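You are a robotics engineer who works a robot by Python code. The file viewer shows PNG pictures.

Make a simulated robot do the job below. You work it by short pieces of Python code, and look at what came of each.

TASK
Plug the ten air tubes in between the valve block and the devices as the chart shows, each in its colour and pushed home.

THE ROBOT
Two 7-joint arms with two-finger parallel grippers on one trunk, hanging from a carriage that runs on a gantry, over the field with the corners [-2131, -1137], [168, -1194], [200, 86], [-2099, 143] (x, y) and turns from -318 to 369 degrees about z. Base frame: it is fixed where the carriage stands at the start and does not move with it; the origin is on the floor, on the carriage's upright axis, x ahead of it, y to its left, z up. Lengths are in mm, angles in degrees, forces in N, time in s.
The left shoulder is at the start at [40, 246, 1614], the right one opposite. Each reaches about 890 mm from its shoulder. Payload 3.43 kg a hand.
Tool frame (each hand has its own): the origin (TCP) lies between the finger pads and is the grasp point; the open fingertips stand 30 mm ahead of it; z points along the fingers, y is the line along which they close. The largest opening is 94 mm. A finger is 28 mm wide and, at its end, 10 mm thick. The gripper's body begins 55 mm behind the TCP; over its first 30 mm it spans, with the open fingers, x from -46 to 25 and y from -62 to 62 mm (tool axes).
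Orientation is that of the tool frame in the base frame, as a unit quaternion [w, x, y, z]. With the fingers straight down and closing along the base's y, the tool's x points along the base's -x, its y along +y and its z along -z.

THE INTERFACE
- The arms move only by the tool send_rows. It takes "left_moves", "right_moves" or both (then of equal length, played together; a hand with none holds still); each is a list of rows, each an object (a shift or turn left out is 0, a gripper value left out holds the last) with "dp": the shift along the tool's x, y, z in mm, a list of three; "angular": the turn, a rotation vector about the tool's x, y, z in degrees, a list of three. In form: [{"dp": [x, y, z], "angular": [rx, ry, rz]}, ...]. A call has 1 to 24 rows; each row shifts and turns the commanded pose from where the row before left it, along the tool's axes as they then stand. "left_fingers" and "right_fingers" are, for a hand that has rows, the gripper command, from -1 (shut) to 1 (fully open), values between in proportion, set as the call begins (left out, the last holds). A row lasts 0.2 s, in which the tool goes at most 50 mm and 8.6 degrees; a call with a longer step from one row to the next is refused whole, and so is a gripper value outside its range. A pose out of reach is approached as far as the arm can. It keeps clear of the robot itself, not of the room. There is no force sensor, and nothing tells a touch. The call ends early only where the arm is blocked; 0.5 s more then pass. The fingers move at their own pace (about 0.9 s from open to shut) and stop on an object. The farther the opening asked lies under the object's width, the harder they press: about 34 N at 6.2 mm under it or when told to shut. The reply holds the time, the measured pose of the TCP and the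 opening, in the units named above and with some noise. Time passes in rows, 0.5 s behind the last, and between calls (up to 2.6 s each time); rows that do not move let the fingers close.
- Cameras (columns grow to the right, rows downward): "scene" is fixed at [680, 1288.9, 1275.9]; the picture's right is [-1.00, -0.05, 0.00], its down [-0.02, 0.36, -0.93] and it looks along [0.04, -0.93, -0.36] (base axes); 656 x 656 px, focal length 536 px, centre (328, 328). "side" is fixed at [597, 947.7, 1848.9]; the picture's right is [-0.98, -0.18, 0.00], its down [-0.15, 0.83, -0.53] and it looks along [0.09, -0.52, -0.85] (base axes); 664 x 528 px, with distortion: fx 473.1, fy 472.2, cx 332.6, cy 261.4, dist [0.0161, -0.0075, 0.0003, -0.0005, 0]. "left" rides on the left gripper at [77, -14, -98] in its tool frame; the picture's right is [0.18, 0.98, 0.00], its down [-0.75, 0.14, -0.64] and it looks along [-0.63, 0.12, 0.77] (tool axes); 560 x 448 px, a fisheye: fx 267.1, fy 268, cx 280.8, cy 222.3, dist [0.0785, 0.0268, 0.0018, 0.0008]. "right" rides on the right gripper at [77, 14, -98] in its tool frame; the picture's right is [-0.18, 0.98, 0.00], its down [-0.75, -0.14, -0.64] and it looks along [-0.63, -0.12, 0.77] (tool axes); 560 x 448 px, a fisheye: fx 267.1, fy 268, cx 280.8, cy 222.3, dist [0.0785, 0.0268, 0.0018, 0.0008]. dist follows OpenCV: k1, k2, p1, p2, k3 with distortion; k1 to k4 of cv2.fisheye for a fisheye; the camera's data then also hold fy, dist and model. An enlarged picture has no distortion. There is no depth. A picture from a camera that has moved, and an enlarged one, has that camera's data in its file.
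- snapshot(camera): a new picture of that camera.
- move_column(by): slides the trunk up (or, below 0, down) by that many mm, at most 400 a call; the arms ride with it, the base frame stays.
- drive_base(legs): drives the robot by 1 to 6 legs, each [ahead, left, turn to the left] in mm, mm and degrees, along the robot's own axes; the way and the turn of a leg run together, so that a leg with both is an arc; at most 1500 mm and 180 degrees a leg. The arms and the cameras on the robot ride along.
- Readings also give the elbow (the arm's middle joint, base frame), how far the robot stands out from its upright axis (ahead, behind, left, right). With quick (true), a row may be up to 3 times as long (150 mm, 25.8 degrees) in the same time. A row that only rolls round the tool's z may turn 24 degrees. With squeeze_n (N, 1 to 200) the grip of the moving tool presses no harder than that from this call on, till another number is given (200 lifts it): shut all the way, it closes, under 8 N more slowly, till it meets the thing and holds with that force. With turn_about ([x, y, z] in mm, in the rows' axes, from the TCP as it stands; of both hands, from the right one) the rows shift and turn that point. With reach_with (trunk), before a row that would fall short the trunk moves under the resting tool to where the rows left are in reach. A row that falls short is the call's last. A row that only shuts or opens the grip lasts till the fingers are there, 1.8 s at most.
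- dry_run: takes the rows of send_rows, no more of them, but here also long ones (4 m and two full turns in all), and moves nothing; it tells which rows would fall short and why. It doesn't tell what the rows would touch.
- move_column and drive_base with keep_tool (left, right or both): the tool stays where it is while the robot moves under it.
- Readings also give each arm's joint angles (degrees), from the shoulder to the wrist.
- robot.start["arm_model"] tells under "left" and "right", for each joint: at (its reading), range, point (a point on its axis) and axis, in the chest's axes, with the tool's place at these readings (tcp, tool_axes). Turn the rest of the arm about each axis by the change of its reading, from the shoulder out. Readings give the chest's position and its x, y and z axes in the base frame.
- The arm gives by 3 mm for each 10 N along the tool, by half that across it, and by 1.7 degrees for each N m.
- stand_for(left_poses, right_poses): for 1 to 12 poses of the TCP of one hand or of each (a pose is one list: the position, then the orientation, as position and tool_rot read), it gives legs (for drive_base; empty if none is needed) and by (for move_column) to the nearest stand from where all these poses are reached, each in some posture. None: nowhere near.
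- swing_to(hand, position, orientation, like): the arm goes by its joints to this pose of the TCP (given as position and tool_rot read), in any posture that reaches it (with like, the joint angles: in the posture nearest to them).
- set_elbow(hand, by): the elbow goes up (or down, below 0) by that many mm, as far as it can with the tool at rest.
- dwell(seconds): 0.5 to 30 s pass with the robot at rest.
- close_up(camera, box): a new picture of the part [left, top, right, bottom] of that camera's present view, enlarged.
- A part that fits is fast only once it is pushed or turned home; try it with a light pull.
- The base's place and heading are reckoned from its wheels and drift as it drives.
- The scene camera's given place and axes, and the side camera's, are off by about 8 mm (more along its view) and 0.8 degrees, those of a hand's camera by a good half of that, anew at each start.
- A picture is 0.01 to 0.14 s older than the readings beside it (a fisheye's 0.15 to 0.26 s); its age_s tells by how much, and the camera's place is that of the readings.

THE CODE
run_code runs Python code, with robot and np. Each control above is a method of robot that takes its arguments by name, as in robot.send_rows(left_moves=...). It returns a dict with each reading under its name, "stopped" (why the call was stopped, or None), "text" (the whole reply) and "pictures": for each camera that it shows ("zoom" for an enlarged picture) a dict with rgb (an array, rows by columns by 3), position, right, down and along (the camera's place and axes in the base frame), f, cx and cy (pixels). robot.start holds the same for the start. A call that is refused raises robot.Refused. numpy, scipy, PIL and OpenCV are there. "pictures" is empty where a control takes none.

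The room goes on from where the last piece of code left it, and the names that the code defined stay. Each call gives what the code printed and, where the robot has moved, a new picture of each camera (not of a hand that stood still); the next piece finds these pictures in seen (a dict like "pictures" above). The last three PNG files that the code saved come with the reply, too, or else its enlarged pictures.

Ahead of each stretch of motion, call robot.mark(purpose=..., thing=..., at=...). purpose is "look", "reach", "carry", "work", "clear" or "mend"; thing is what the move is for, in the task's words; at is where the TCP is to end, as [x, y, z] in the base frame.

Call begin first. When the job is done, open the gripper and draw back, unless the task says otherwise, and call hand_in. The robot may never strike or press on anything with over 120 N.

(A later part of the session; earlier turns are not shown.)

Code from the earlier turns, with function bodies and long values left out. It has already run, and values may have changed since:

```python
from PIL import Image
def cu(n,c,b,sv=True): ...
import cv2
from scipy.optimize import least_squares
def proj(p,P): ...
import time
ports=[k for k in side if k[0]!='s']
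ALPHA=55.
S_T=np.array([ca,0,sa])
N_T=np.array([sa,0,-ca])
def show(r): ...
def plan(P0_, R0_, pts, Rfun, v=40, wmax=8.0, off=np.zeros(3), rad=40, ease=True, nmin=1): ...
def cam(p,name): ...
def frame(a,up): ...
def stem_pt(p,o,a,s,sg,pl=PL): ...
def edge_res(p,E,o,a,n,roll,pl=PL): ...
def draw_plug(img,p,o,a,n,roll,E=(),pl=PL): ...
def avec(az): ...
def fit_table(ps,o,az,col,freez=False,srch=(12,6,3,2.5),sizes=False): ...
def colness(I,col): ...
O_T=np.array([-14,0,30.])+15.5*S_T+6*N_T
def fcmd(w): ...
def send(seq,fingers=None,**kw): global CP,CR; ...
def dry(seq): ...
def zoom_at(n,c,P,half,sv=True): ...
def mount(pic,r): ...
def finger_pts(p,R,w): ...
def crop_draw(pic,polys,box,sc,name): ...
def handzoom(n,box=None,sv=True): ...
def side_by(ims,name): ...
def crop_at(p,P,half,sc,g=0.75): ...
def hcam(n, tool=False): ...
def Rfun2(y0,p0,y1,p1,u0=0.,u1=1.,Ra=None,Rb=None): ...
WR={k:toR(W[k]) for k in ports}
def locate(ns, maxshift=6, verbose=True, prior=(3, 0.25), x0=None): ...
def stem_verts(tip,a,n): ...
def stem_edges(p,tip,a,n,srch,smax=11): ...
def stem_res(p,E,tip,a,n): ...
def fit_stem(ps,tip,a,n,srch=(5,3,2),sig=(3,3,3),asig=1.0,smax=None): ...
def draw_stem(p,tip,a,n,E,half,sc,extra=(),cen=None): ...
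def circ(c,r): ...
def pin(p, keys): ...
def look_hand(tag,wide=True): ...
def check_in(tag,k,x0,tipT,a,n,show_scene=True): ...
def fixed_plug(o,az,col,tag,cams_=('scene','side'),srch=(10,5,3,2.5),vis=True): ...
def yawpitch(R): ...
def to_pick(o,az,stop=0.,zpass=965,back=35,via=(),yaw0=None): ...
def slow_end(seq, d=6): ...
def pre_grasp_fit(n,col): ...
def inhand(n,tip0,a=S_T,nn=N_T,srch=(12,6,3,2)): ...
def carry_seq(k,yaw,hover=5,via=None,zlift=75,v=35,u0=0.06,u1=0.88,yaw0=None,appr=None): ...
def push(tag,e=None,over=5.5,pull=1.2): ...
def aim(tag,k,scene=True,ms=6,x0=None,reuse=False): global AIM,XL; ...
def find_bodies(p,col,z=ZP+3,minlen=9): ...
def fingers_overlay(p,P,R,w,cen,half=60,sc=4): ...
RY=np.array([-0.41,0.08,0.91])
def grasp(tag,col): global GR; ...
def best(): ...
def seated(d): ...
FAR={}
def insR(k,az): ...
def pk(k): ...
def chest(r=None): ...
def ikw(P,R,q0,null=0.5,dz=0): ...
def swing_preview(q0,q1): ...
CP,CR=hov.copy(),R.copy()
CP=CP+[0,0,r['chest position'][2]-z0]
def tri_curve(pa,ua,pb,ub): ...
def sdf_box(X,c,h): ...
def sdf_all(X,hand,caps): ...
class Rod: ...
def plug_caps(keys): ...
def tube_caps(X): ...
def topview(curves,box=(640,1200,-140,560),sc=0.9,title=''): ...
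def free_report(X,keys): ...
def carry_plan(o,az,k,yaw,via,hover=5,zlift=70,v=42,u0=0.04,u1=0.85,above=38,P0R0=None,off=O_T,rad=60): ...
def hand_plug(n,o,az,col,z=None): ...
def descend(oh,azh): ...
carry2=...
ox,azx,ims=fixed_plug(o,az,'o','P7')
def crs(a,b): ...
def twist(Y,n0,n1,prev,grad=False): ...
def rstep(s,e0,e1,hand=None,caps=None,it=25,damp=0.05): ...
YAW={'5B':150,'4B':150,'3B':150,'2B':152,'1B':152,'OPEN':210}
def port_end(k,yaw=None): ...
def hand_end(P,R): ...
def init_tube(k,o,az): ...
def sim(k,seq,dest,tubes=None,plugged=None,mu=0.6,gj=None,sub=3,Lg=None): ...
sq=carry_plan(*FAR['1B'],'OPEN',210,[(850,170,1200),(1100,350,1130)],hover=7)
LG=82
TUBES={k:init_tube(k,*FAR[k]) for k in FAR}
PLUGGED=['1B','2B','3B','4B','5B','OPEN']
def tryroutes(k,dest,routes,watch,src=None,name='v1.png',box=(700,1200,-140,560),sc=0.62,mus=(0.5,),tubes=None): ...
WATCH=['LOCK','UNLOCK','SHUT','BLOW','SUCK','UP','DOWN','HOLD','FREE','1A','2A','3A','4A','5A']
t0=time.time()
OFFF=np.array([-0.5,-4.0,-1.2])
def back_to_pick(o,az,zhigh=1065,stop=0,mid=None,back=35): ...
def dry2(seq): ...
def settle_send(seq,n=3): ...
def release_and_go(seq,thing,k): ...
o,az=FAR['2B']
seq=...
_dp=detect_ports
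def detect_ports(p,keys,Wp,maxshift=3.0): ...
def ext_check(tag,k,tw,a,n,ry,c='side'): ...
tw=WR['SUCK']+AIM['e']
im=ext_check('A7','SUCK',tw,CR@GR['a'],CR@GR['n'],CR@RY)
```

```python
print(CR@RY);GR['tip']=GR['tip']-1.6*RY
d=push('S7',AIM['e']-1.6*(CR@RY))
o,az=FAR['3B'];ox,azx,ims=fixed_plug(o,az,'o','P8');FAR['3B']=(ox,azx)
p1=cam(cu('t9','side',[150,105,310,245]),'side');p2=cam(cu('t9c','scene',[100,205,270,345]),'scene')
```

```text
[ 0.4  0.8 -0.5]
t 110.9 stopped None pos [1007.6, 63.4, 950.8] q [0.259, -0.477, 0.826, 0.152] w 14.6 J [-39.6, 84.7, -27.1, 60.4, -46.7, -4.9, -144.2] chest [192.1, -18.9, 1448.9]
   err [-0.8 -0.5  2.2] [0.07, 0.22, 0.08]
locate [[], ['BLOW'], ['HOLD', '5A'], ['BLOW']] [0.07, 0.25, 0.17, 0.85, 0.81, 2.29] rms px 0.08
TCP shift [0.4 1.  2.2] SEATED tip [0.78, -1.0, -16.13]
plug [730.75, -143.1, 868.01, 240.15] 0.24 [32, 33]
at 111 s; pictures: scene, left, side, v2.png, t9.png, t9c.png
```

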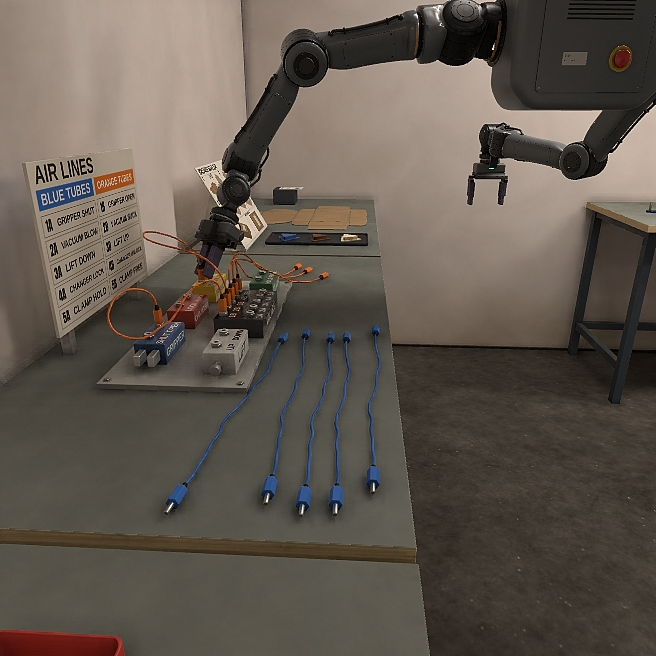

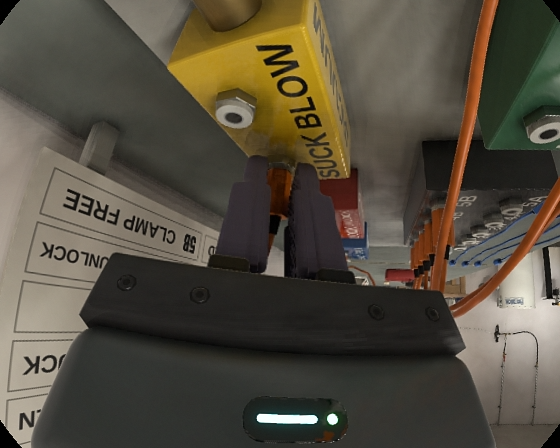

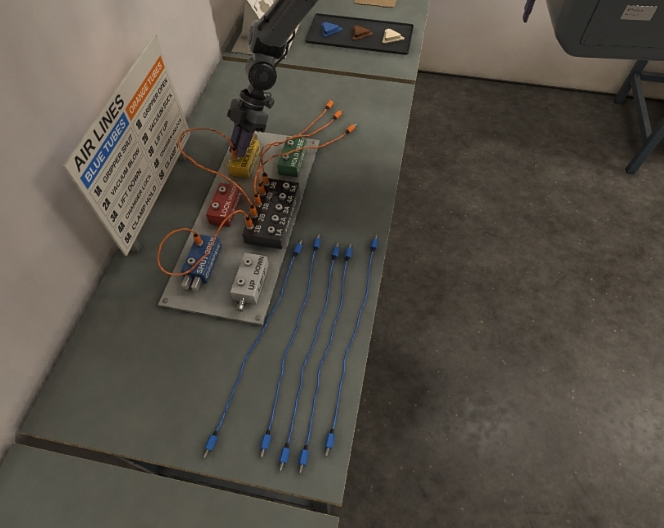

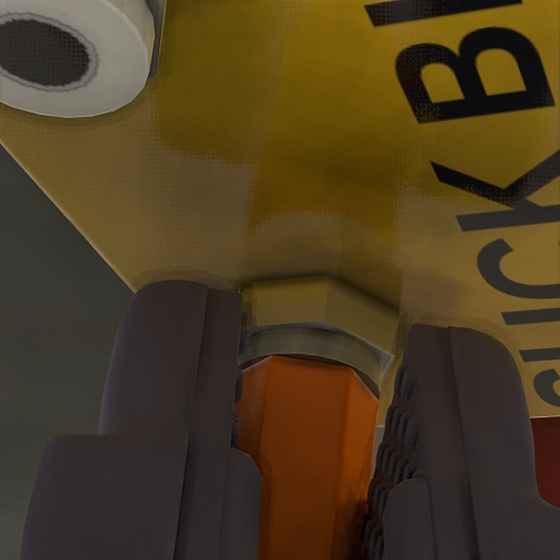

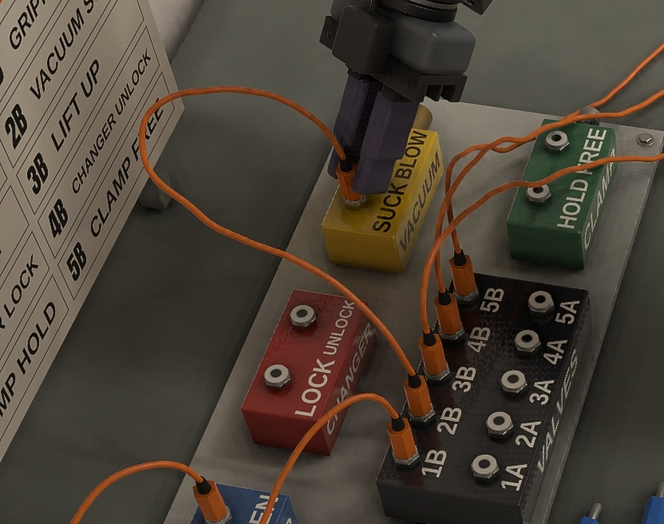

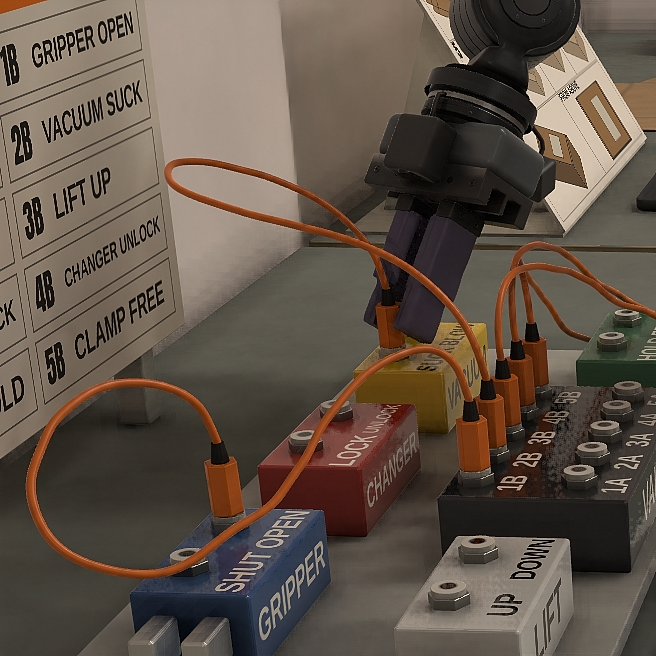

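```python
YAW['SUCK']=240;PLUGGED.append('SUCK')
sq2=carry_plan(*FAR['2B'],'SUCK',240,[(870,60,1180),(1100,100,1130)]);ims=[]
def set_LG(v,gj):
    global LG
    LG=v;Rod.gj=gj;Rod.__init__.__defaults__=(435,v,0.6,41)
old=TUBES
for v,gj in [(90,3),(100,3),(110,1),(110,3),(120,3)]:
    set_LG(v,gj);T_={k:init_tube(k,*FAR[k]) for k in ['1B','2B']}
    a=sim('1B',sq,'OPEN',tubes={'1B':T_['1B']})[0];b=sim('2B',sq2,'SUCK',tubes={'2B':T_['2B']})[0];c=init_tube('3B',*FAR['3B'])
    A,B=p1['rgb'].copy(),p2['rgb'].copy()
    for im,p in((A,p1),(B,p2)):
        for t in(a,b,c): cv2.polylines(im,[proj(p,t.X).astype(np.int32)],False,(0,255,0),3)
    ims.append(cv2.resize(np.vstack([A[50:520,:656],B[130:620]]),None,fx=0.45,fy=0.45,interpolation=cv2.INTER_AREA))
side_by(ims,'v1.png')
```

```text
at 111 s; pictures: v1.png
```

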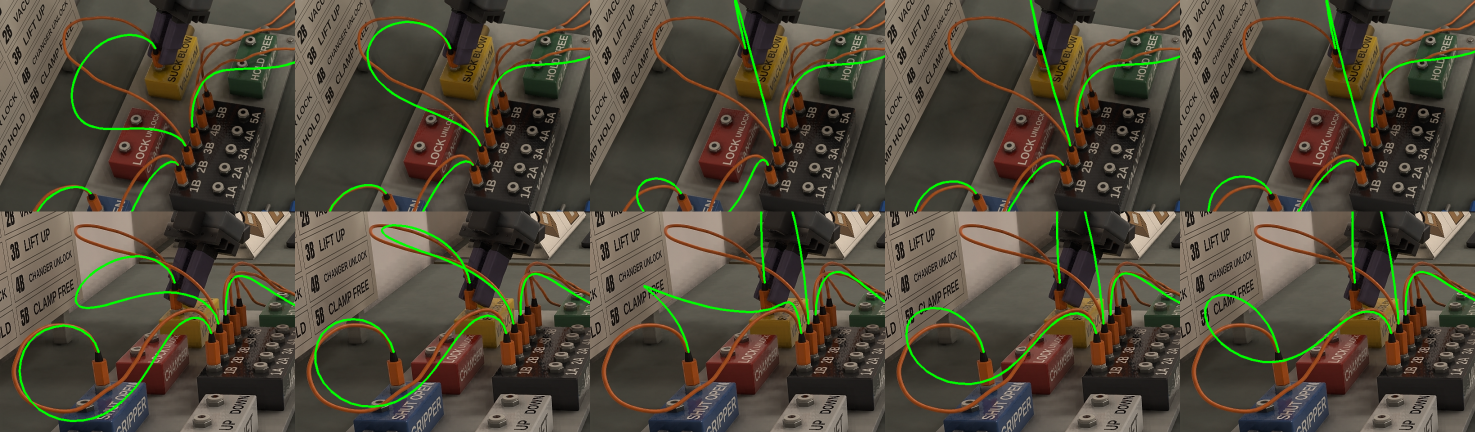

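```python
set_LG(98,3.)
TUBES={k:init_tube(k,*FAR[k]) for k in FAR}
TUBES['1B']=sim('1B',sq,'OPEN',tubes={'1B':TUBES['1B']})[0];TUBES['2B']=sim('2B',sq2,'SUCK',tubes={'2B':TUBES['2B']})[0]
WATCH=['LOCK','UNLOCK','SHUT','BLOW','DOWN','HOLD','FREE','1A','2A','3A','4A','5A']
r3=tryroutes('3B','UP',[(210,[(830,100,1150)]),(240,[(830,100,1150)]),(270,[(830,100,1150)]),(210,[(860,100,1200),(1020,400,1150)]),(270,[(780,150,1100),(820,450,1050)])],WATCH,name='v1.png')
T2={k:v for k,v in TUBES.items() if k!='3B'}
r4=tryroutes('4B','UNLOCK',[(210,[(900,-20,1100)]),(210,[(900,0,1170),(1100,150,1150)]),(210,[(920,-50,1130),(1100,100,1050)]),(240,[(900,0,1170),(1100,150,1150)]),(240,[(900,-20,1100)])],WATCH,name='v2.png',tubes=T2)
T2={k:v for k,v in TUBES.items() if k not in('3B','4B')}
r5=tryroutes('5B','FREE',[(210,[(850,-120,1020)]),(210,[(950,-120,1080)]),(240,[(950,-120,1080)]),(270,[(850,-120,1020)]),(240,[(820,-60,1150)])],WATCH,name='v3.png',tubes=T2)
```

```text
0 210 [(830, 100, 1150)] rows 22 T 1208 tw -64 {'DOWN': (24, -11), '1A': (32, 46), '2A': (38, 59)} held/dest (33, -4)
1 240 [(830, 100, 1150)] rows 22 T 612 tw 68 {'DOWN': (19, -1)} held/dest (48, -3)
2 270 [(830, 100, 1150)] rows 22 T 239 tw 64 {'DOWN': (32, -1)} held/dest (68, 71)
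3 210 [(860, 100, 1200), (1020, 400, 1150)] rows 27 T 300 tw -64 {'DOWN': (24, -11), '1A': (32, 46), '2A': (38, 59)} held/dest (33, -4)
4 270 [(780, 150, 1100), (820, 450, 1050)] rows 22 T 358 tw 64 {'DOWN': (32, -1)} held/dest (68, 71)
0 210 [(900, -20, 1100)] rows 18 T 32 tw 60 {'LOCK': (35, 109), 'UNLOCK': (0, 36)} held/dest (43, 123)
1 210 [(900, 0, 1170), (1100, 150, 1150)] rows 23 T 342 tw 60 {'LOCK': (35, 109), 'UNLOCK': (0, 36)} held/dest (43, 123)
2 210 [(920, -50, 1130), (1100, 100, 1050)] rows 21 T 199 tw 57 {'LOCK': (33, 108), 'UNLOCK': (0, 36)} held/dest (43, 123)
3 240 [(900, 0, 1170), (1100, 150, 1150)] rows 23 T 51 tw 54 {'UNLOCK': (0, 36)} held/dest (51, 115)
4 240 [(900, -20, 1100)] rows 18 T 351 tw 54 {'UNLOCK': (0, 36)} held/dest (51, 115)
0 210 [(850, -120, 1020)] rows 17 T 110 tw -9 {'BLOW': (6, 102), 'FREE': (0, 35)} held/dest (55, 111)
1 210 [(950, -120, 1080)] rows 18 T 110 tw -9 {'BLOW': (6, 102), 'FREE': (0, 35)} held/dest (55, 111)
2 240 [(950, -120, 1080)] rows 17 T 110 tw -20 {'BLOW': (1, 92), 'FREE': (0, 35)} held/dest (59, 106)
3 270 [(850, -120, 1020)] rows 17 T 110 tw -33 {'UNLOCK': (42, 105), 'BLOW': (11, 88), 'FREE': (0, 35)} held/dest (61, 101)
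4 240 [(820, -60, 1150)] rows 17 T 110 tw -20 {'FREE': (0, 35), '4A': (37, 87), '5A': (4, 87)} held/dest (57, 113)
at 111 s; pictures: v1.png, v2.png, v3.png
```

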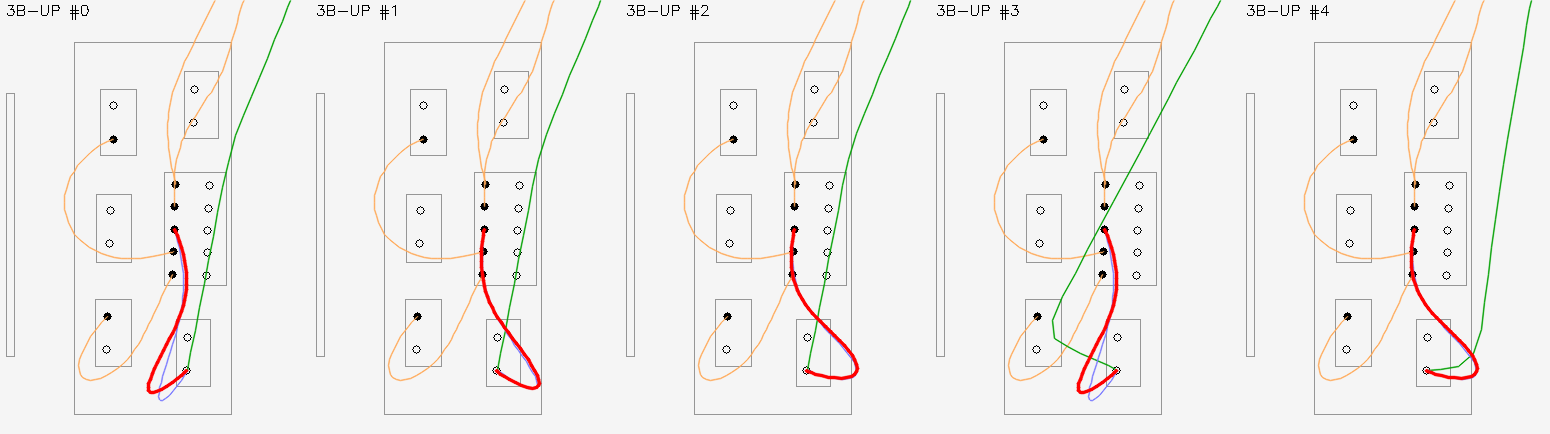

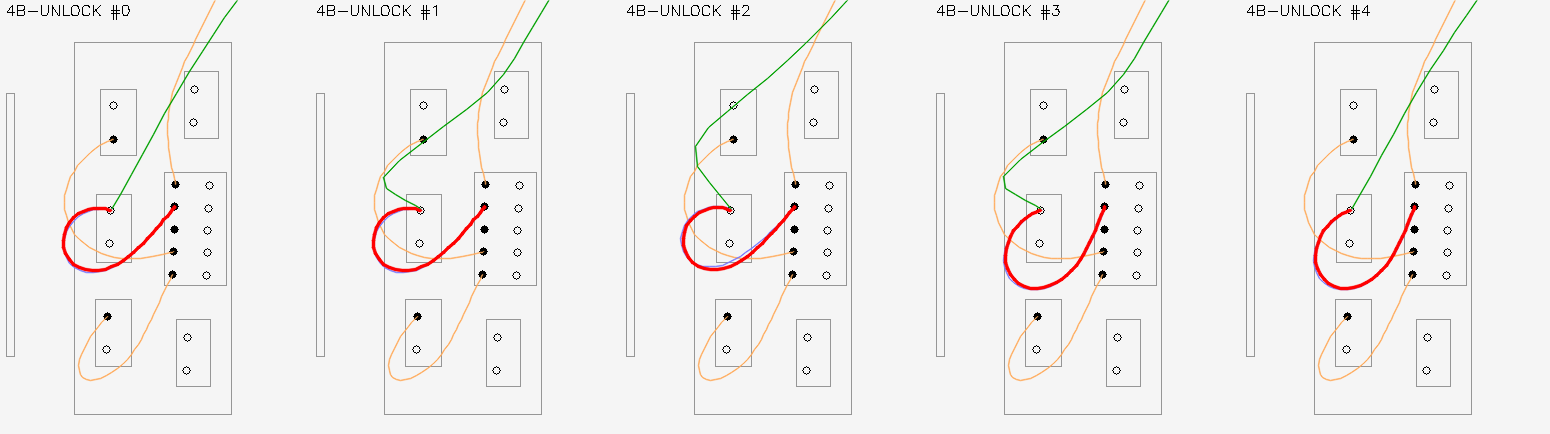

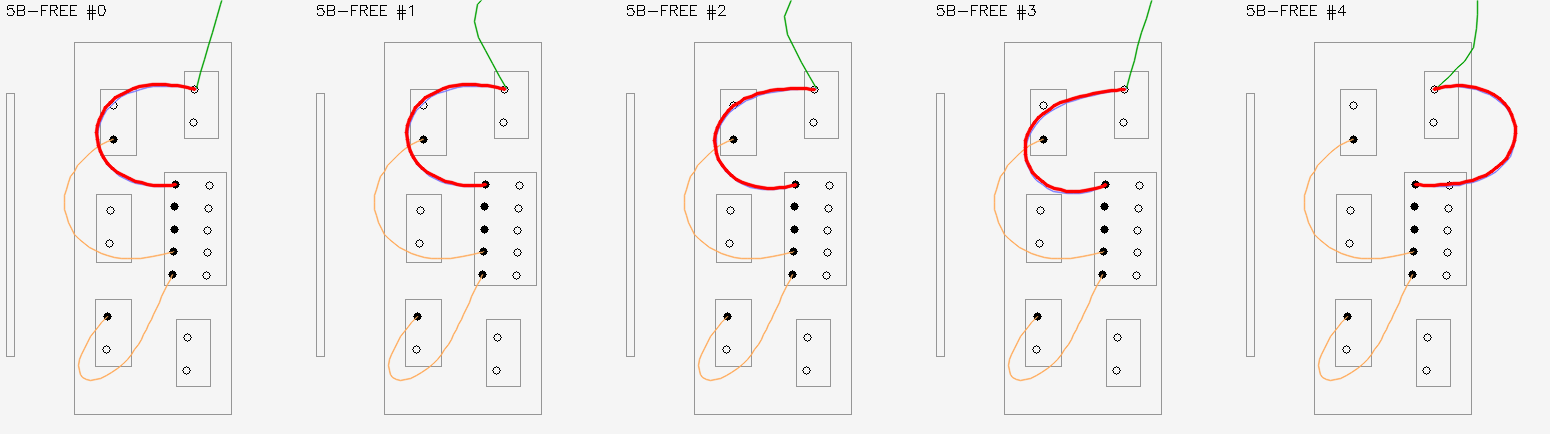

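```python
OFFF=np.array([-0.3,-3.3,-0.6]);SH=np.array([1.5,1.3,3.0])
o,az=FAR['3B'];o=np.r_[o[:2],867.7];seq=back_to_pick(o+OFFF,az+0.5,zhigh=1030)
via3=[(860,100,1190),(995,410,1140)]
rd,held,hist,tm=sim('3B',carry_plan(o,az,'UP',210,via3),'UP');print(free_report(rd.X,['DOWN','SHUT','1A']),rd.X[[10,20,25,30]],tm,free_report(held[:-8],['UP']))
if dry2(seq):
    r=release_and_go(seq,'far end of the orange tube from 3B','VACUUM SUCK');handzoom('G8a',sv=False)
    grasp('G8','o');seq=carry2('UP',210,via3,hover=6)
    if 13<GR['w']<16 and dry2(seq):
        robot.mark(purpose='carry',thing='orange tube from 3B to LIFT UP',at=seq[-1][0].tolist())
        r=settle_send(seq);aim('A8','UP',ms=8,x0=np.array([0,0,0,2,1.5,3.]));TUBES['3B']=rd
```

```text
{'DOWN': (24, -11), 'SHUT': (83, -13), '1A': (32, 46)} [[899.3 317.8 959.1]
 [927.  405.6 903.6]
 [951.4 453.2 904.9]
 [961.  488.8 941.9]] 335.69998439081564 {'UP': (33, -4)}
17 every row is in reach
t 111.8 stopped None pos [1007.2, 63.5, 947.8] q [0.259, -0.477, 0.826, 0.151] w 24.5 J [-39.1, 84.4, -27.1, 60.1, -47.0, -5.1, -144.7] chest [192.1, -18.9, 1449.1]
   err [-1.2 -0.4 -0.8] [-0.02, 0.17, 0.05]
t 115.7 stopped None pos [746.4, -118.1, 890.1] q [-0.398, -0.448, 0.766, -0.233] w 24.5 J [-6.3, 71.3, -98.4, 62.9, 68.3, 28.6, -101.5] chest [191.5, -20.5, 1449.4]
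   err [0.2 0.4 0.3] [0.06, -0.06, 0.01]
before grip: s,n,y [1.07, 0.01, -2.7] yaw 2.5 e 0.87 95
correct [ 1.8 -2.3  0. ]
t 116.1 stopped None pos [747.4, -120.8, 890.8] q [-0.398, -0.448, 0.766, -0.233] w 24.5 J [-6.0, 71.3, -98.2, 62.7, 68.0, 28.8, -101.2] chest [191.5, -20.6, 1449.4]
   err [-0.6 -0.1  1. ] [0.06, -0.06, 0.01]
before grip: s,n,y [0.77, 0.24, -0.55] yaw -0.51 e 0.25 122
t 116.9 stopped None pos [747.3, -120.7, 890.7] q [-0.398, -0.448, 0.766, -0.233] w 14.6 J [-6.0, 71.3, -98.2, 62.7, 68.0, 28.8, -101.2] chest [191.4, -20.5, 1449.4]
   err [-0.7  0.   0.9] [0.06, -0.06, 0.01]
stem in hand [8.42, -0.61, 51.3] [-1.53, -0.0, -0.16, 0.07, -0.02] 0.28 39
13 every row is in reach
t 122.9 stopped None pos [879.8, 445.6, 975.0] q [0.289, -0.247, 0.922, 0.077] w 14.6 J [-39.5, 64.4, -119.4, 55.3, 38.4, -31.2, -130.5] chest [191.6, -19.8, 1448.6]
   err [0.6 0.2 2.4] [-0.14, 0.16, -0.02]
t 124.0 stopped None pos [881.0, 445.4, 970.8] q [0.289, -0.248, 0.921, 0.078] w 14.6 J [-39.4, 63.9, -119.1, 54.5, 37.8, -30.9, -130.2] chest [191.6, -19.8, 1448.6]
   err [1.9 0.  2.2] [-0.06, 0.14, 0.15]
stem in hand [8.59, -0.61, 51.54] [0.3, 0.0, -0.0, -0.37, -0.21] 0.28 42
locate [['UP'], ['SHUT', 'UP', 'DOWN'], ['UP'], ['DOWN']] [-0.13, 0.05, 0.04, 3.95, 1.47, 4.66] rms px 0.11
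TCP shift [3.9 1.5 4.4] axis [-0.002, -0.003, -1.0]
port local [0.01, 0.02, 0.0]
tip - port (hand) [2.29, 0.04, 7.06]
pin 2 [0.28, -0.9] sd [0.02, 0.37]
scene: depth 1.12 res 0.74 32 tip - port (both) [3.08, 0.59, 6.5]
at 124 s; pictures: scene, left, side, v1.png
```

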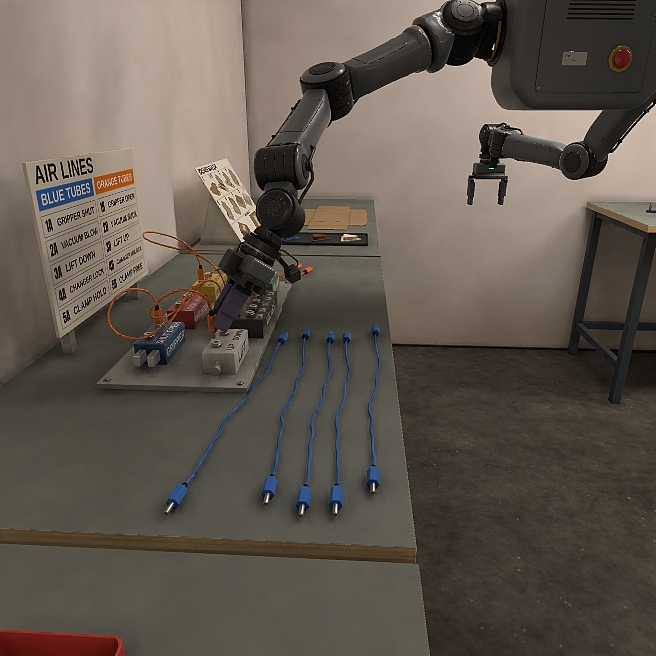

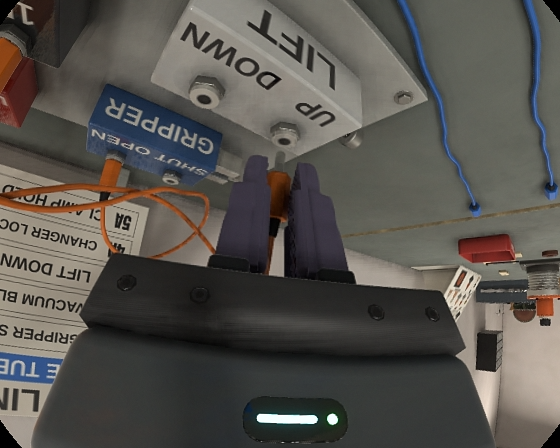

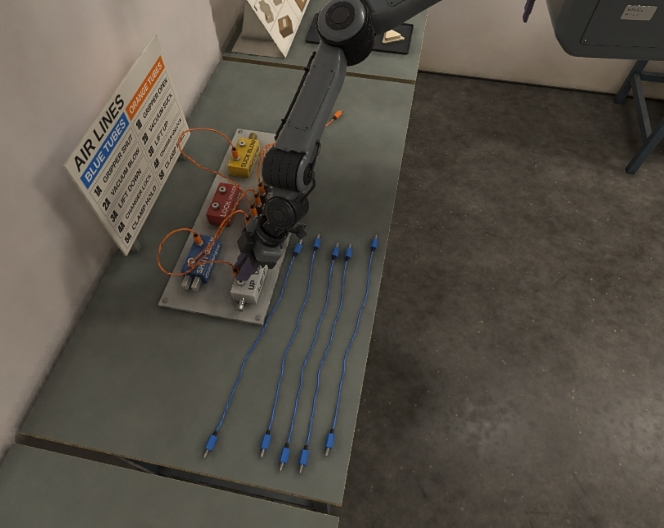

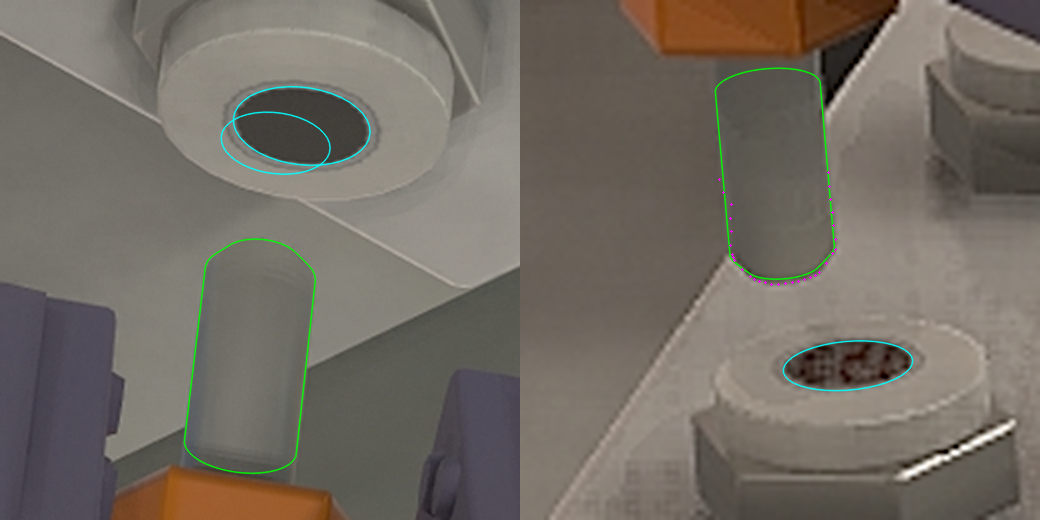

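```python
GR['tip']=GR['tip']+1.0*RY
d=push('S8',AIM['e']+1.0*(CR@RY));YAW['UP']=210;PLUGGED.append('UP')
o,az=FAR['4B'];ox,azx,ims=fixed_plug(o,az,'o','P9');side_by(ims,'v3.png');print(o,az)
p1=cam(cu('t10','side',[150,105,350,305]),'side')
```

```text
t 126.5 stopped None pos [876.7, 444.4, 947.6] q [0.292, -0.247, 0.921, 0.078] w 14.6 J [-38.7, 61.3, -117.9, 51.2, 34.7, -30.2, -129.2] chest [191.8, -19.8, 1448.4]
   err [ 0.6 -0.5  0.7] [0.06, -0.17, 0.02]
locate [[], ['DOWN'], [], ['SHUT', 'DOWN']] [0.01, -0.01, -0.03, 2.13, 0.94, 4.04] rms px 0.02
TCP shift [2.2 0.9 4.1] SEATED tip [-1.62, -0.46, -15.38]
plug [780.66, -196.98, 868.26, 245.87] 0.21 [28, 29]
[ 780.4 -198.   867.4] 243.40614286511604
at 127 s; pictures: scene, left, side, v2.png, v3.png, t10.png
```

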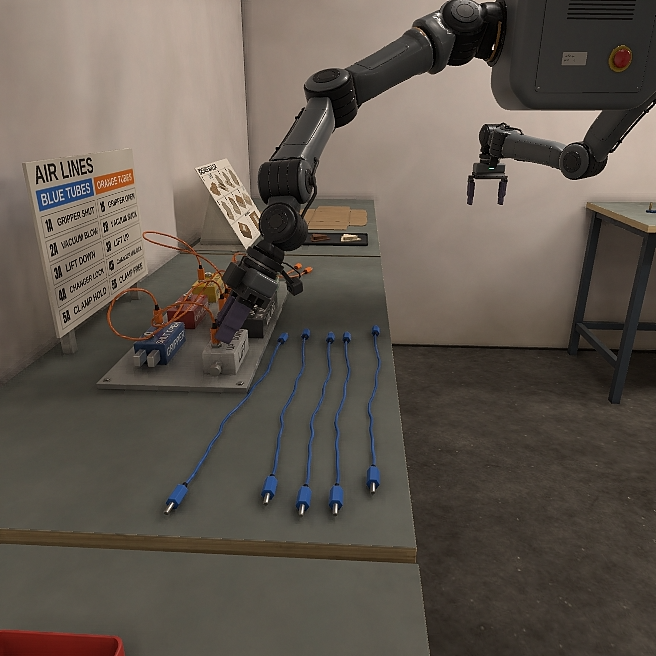

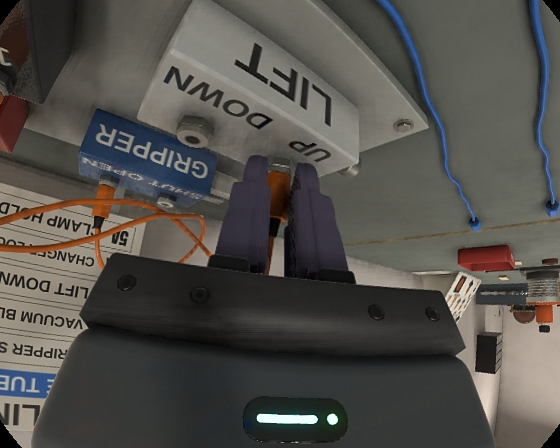

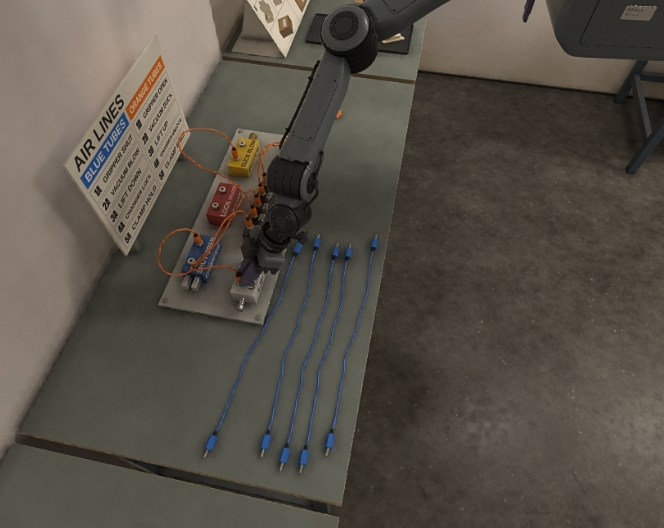

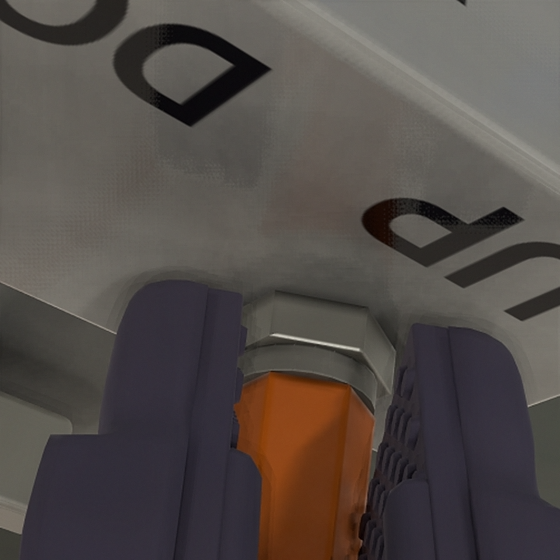

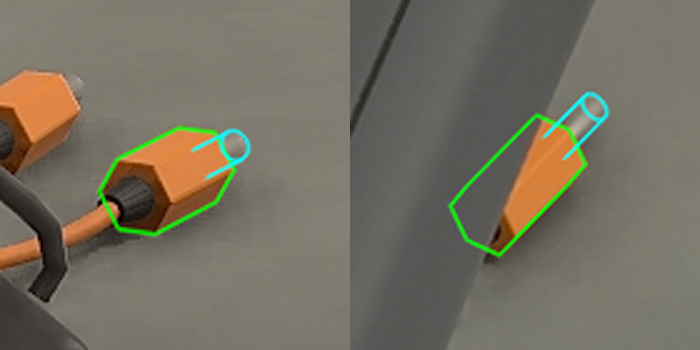

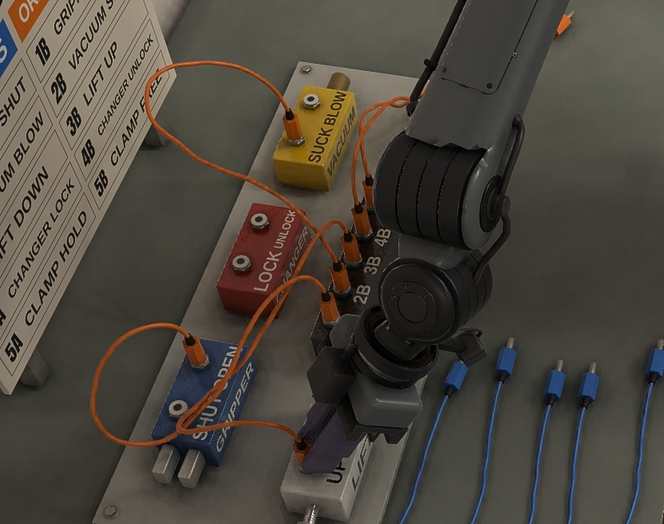

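```python
def seat_view(keys,cams_=('scene',),name='v1.png',half=45,sc=3.2):
    rows=[]
    for c in cams_:
        ims=[]
        for k in keys:
            p=zoom_at('sv',c,WR[k]+[0,0,10],55,False);im=crop_at(p,WR[k]+[0,0,6],half,sc).copy();cv2.putText(im,k,(4,18),0,0.6,(255,255,0),2);ims.append(im)
        rows.append(np.hstack(ims))
    Image.fromarray(np.vstack(rows)).save(name)
seat_view(['UP','OPEN','SUCK','1B'],('scene','side'))
```

```text
at 127 s; pictures: v1.png
```

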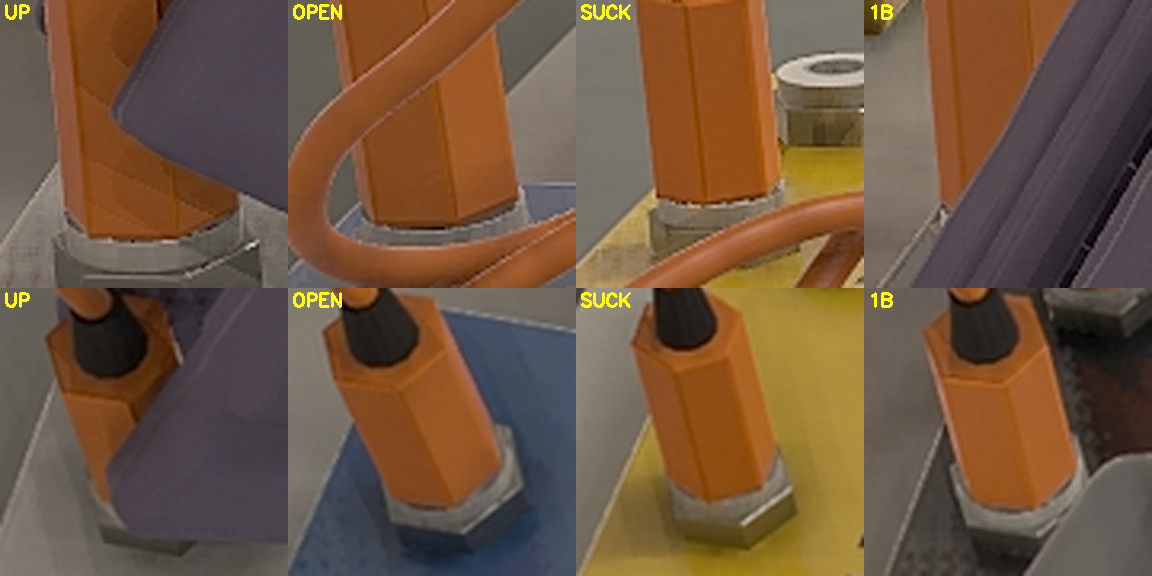

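```python
OFFF=np.array([0.3,-4.0,-0.8]);SH=np.array([2.0,1.3,3.2])
FAR['4B']=(np.r_[ox[:2]-[0.1,0.5],867.7],244.5)
o,az=FAR['4B'];seq=back_to_pick(o+OFFF,az,zhigh=1030,mid=[(770,250,1035),(770,-50,1040)])
via4=[(880,-20,1110),(985,140,1120)]
rd,held,hist,tm=sim('4B',carry_plan(o,az,'UNLOCK',225,via4),'UNLOCK');print(free_report(rd.X,['LOCK','BLOW','4A']),rd.X[[10,20,25,30]],tm,free_report(held[:-8],['UNLOCK']))
def grasp(tag,col):
    global GR
    ot=pre_grasp_fit(tag+'a',col);d=ot-O_T
    if abs(d[1])>4.5 or abs(d@S_T)>6 or abs(d@N_T)>5: raise RuntimeError('plug not where expected')
    if abs(d[1])>3 or abs(d@S_T)>2.0 or d@N_T<-1.7:
        c=d+RY*0.35*(d@N_T)/0.86;P1=CP+0.8*(CR@c);print('correct',P1-CP)
        send([(P1,CR)]*3);handzoom(tag+'a',sv=False);ot=pre_grasp_fit(tag+'a',col);d=ot-O_T
    r=send([(CP,CR)],-1);handzoom(tag+'b',sv=False)
    ot=ot+RY*0.3*(d@N_T)/0.86
    t0=ot+15.5*S_T;t0[1]=-0.45
    tip,a,nn,im=inhand(tag+'b',t0);GR=dict(tip=tip,a=a,n=nn,col=col,w=r['left_width']);return im
if dry2(seq):
    r=release_and_go(seq,'far end of the orange tube from 4B','LIFT UP');handzoom('G9a',sv=False);cu('t11','side',[150,105,350,305])
    grasp('G9','o');seq=carry2('UNLOCK',225,via4,hover=6)
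    if 13<GR['w']<16 and dry2(seq):
        robot.mark(purpose='carry',thing='orange tube from 4B to CHANGER UNLOCK',at=seq[-1][0].tolist())
        r=settle_send(seq);aim('A9','UNLOCK',ms=8,x0=np.array([0,0,0,2,1.5,3.]));TUBES['4B']=rd
        side_by([ext_check('A9','UNLOCK',WR['UNLOCK']+AIM['e'],CR@GR['a'],CR@GR['n'],CR@RY)],'v2.png')
```

```text
{'LOCK': (47, 99), 'BLOW': (169, 36), '4A': (54, 36)} [[ 964.7  269.8  991.9]
 [1053.1  319.6  993.3]
 [1085.6  288.5 1018.8]
 [1073.7  238.5 1028.9]] 283.6417108766629 {'UNLOCK': (49, 117)}
21 every row is in reach
t 127.4 stopped None pos [876.8, 444.4, 947.5] q [0.291, -0.247, 0.921, 0.076] w 24.7 J [-38.6, 61.3, -117.9, 51.5, 34.8, -30.4, -129.4] chest [191.6, -19.8, 1448.6]
   err [ 0.7 -0.5  0.6] [-0.18, -0.12, -0.04]
t 132.1 stopped None pos [795.8, -174.2, 888.7] q [-0.391, -0.473, 0.75, -0.245] w 24.7 J [-9.1, 70.3, -82.3, 56.4, 58.9, 34.8, -96.9] chest [191.6, -19.8, 1448.6]
   err [ 1.1 -1.6 -0.9] [0.07, 0.12, -0.09]
before grip: s,n,y [-1.3, 1.11, -0.28] yaw 1.83 e 0.24 123
t 132.9 stopped None pos [795.8, -174.1, 888.7] q [-0.391, -0.473, 0.75, -0.245] w 14.4 J [-9.1, 70.3, -82.3, 56.4, 58.8, 34.8, -97.0] chest [191.6, -19.8, 1448.6]
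   err [ 1.1 -1.5 -0.9] [0.07, 0.12, -0.09]
stem in hand [8.98, -0.45, 51.01] [0.49, -0.0, 0.0, 0.02, 0.09] 0.47 41
19 every row is in reach
t 137.4 stopped None pos [1005.5, 183.1, 969.3] q [0.279, -0.364, 0.881, 0.114] w 14.4 J [-36.1, 93.5, -71.2, 72.3, -6.5, -5.2, -136.0] chest [191.6, -19.6, 1447.5]
   err [0.5 0.6 0.8] [-0.03, -0.16, -0.14]
stem in hand [9.22, -0.44, 51.34] [0.41, 0.0, 0.01, 0.07, -0.06] 0.24 43
locate [['UNLOCK'], ['LOCK', 'UNLOCK'], ['DOWN', 'UNLOCK', '1A', '2A', '3A'], []] [-0.11, -0.16, -0.2, 1.95, 1.35, 2.85] rms px 0.21
TCP shift [2.4 1.  2.9] axis [0.001, -0.001, -1.0]
port local [0.01, 0.0, 0.0]
tip - port (hand) [0.53, -0.41, 5.28]
no ports for pin
scene: depth -0.85 res 0.24 29 tip - port (both) [0.05, -0.97, 5.71]
pin 2 [-0.19, -0.13] sd [0.19, 0.14]
side depth -0.5 res 0.5 -> [0.25, -0.74, 5.54]
at 138 s; pictures: scene, left, side, t11.png, v1.png, v2.png
```

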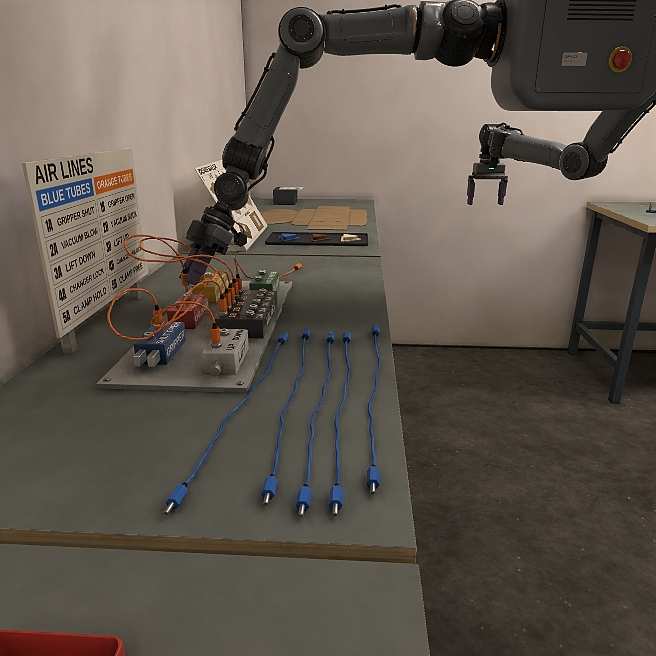

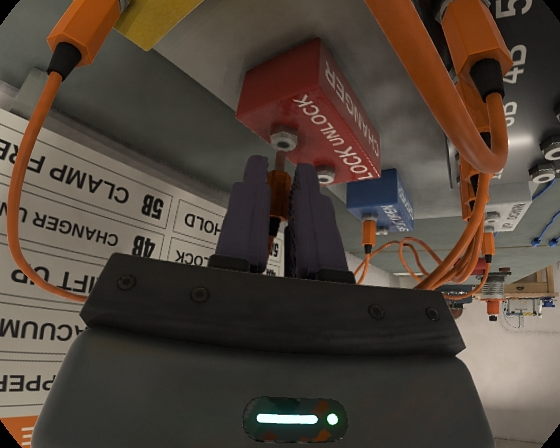

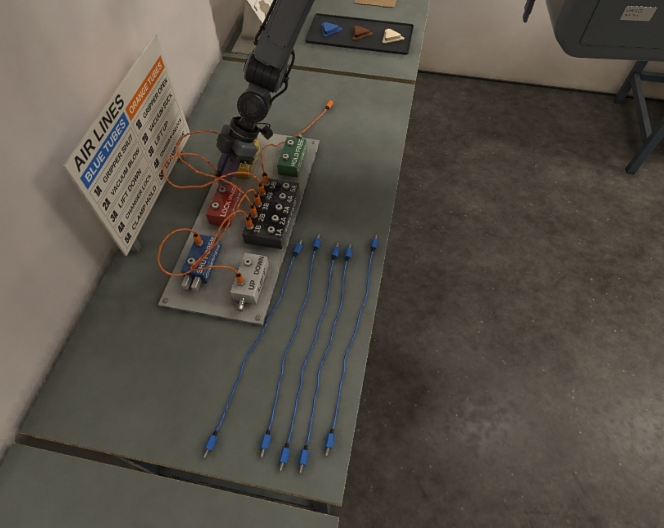

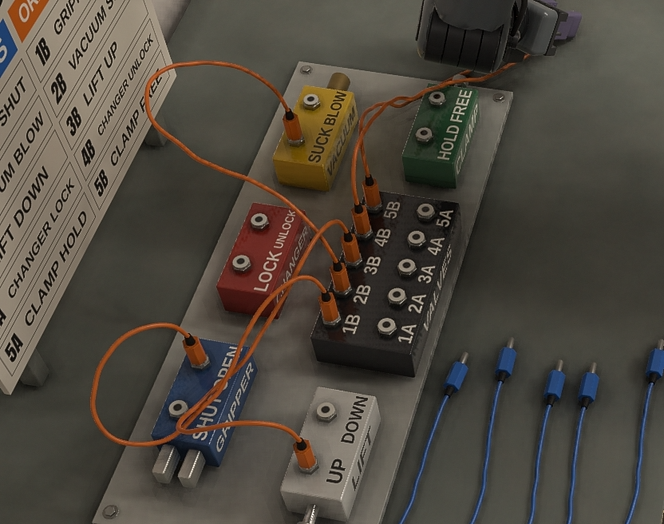

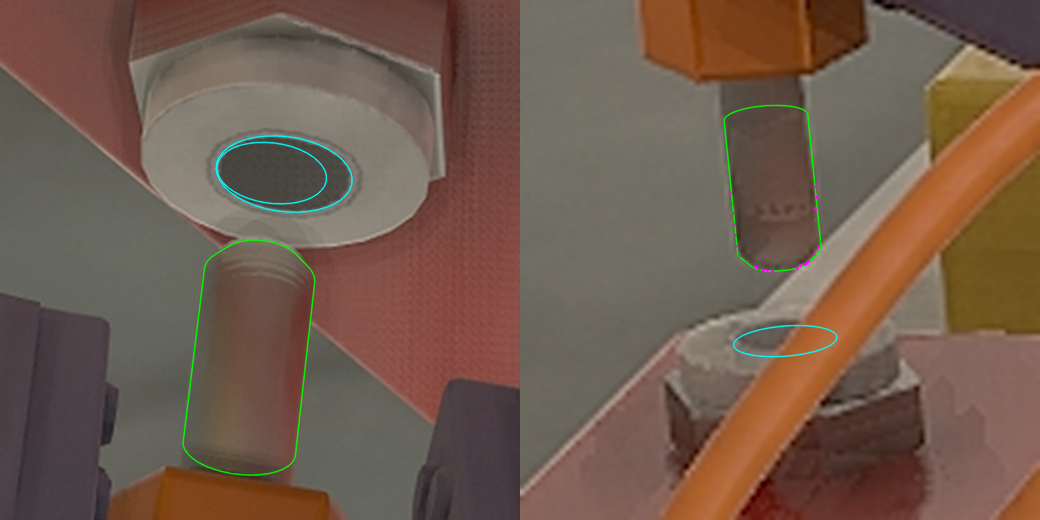

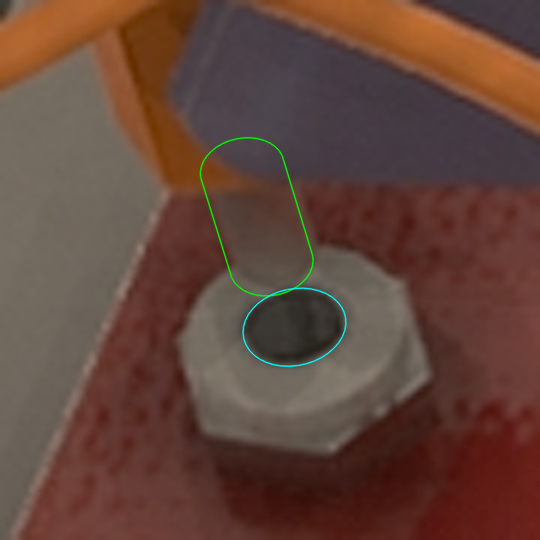

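```python
GR['tip']=GR['tip']-0.5*RY
d=push('S9',AIM['e']-0.5*(CR@RY));YAW['UNLOCK']=225;PLUGGED.append('UNLOCK')
seat_view(['UNLOCK'],('scene','side'),'v3.png')
o,az=FAR['5B'];ox,azx,ims=fixed_plug(o,az,'o','P10');side_by(ims,'v1.png');print(o,az)
FAR['5B']=(np.r_[ox[:2],867.7],azx)
via5=[(900,-130,1040)]
rd,held,hist,tm=sim('5B',carry_plan(*FAR['5B'],'FREE',222,via5),'FREE');print(free_report(rd.X,['HOLD','BLOW','5A']),rd.X[[10,20,25,30]],tm)
```

```text
t 140.1 stopped None pos [1006.4, 184.0, 948.4] q [0.278, -0.364, 0.882, 0.114] w 14.4 J [-34.7, 89.7, -69.5, 68.5, -8.8, -5.5, -138.2] chest [191.8, -19.6, 1447.3]
   err [1.7 0.7 0.5] [-0.08, -0.02, -0.17]
locate [[], [], ['1A', '2A', '3A'], []] [-0.07, -0.0, -0.16, 2.38, 1.2, 1.22] rms px 0.05
TCP shift [2.6 0.9 1.1] SEATED tip [0.13, -0.03, -16.91]
plug [813.8, -238.07, 868.66, 253.11] 0.19 [20, 34]
[ 813.3 -239.7  867.4] 249.412566223508
{'HOLD': (54, 35), 'BLOW': (6, 99), '5A': (54, 35)} [[ 992.4  151.6 1021.2]
 [1044.6   67.  1019.6]
 [1016.    22.2 1017.7]
 [ 966.4    1.5 1015.1]] 96.97081251368704
at 140 s; pictures: scene, left, side, v2.png, v3.png, v1.png
```

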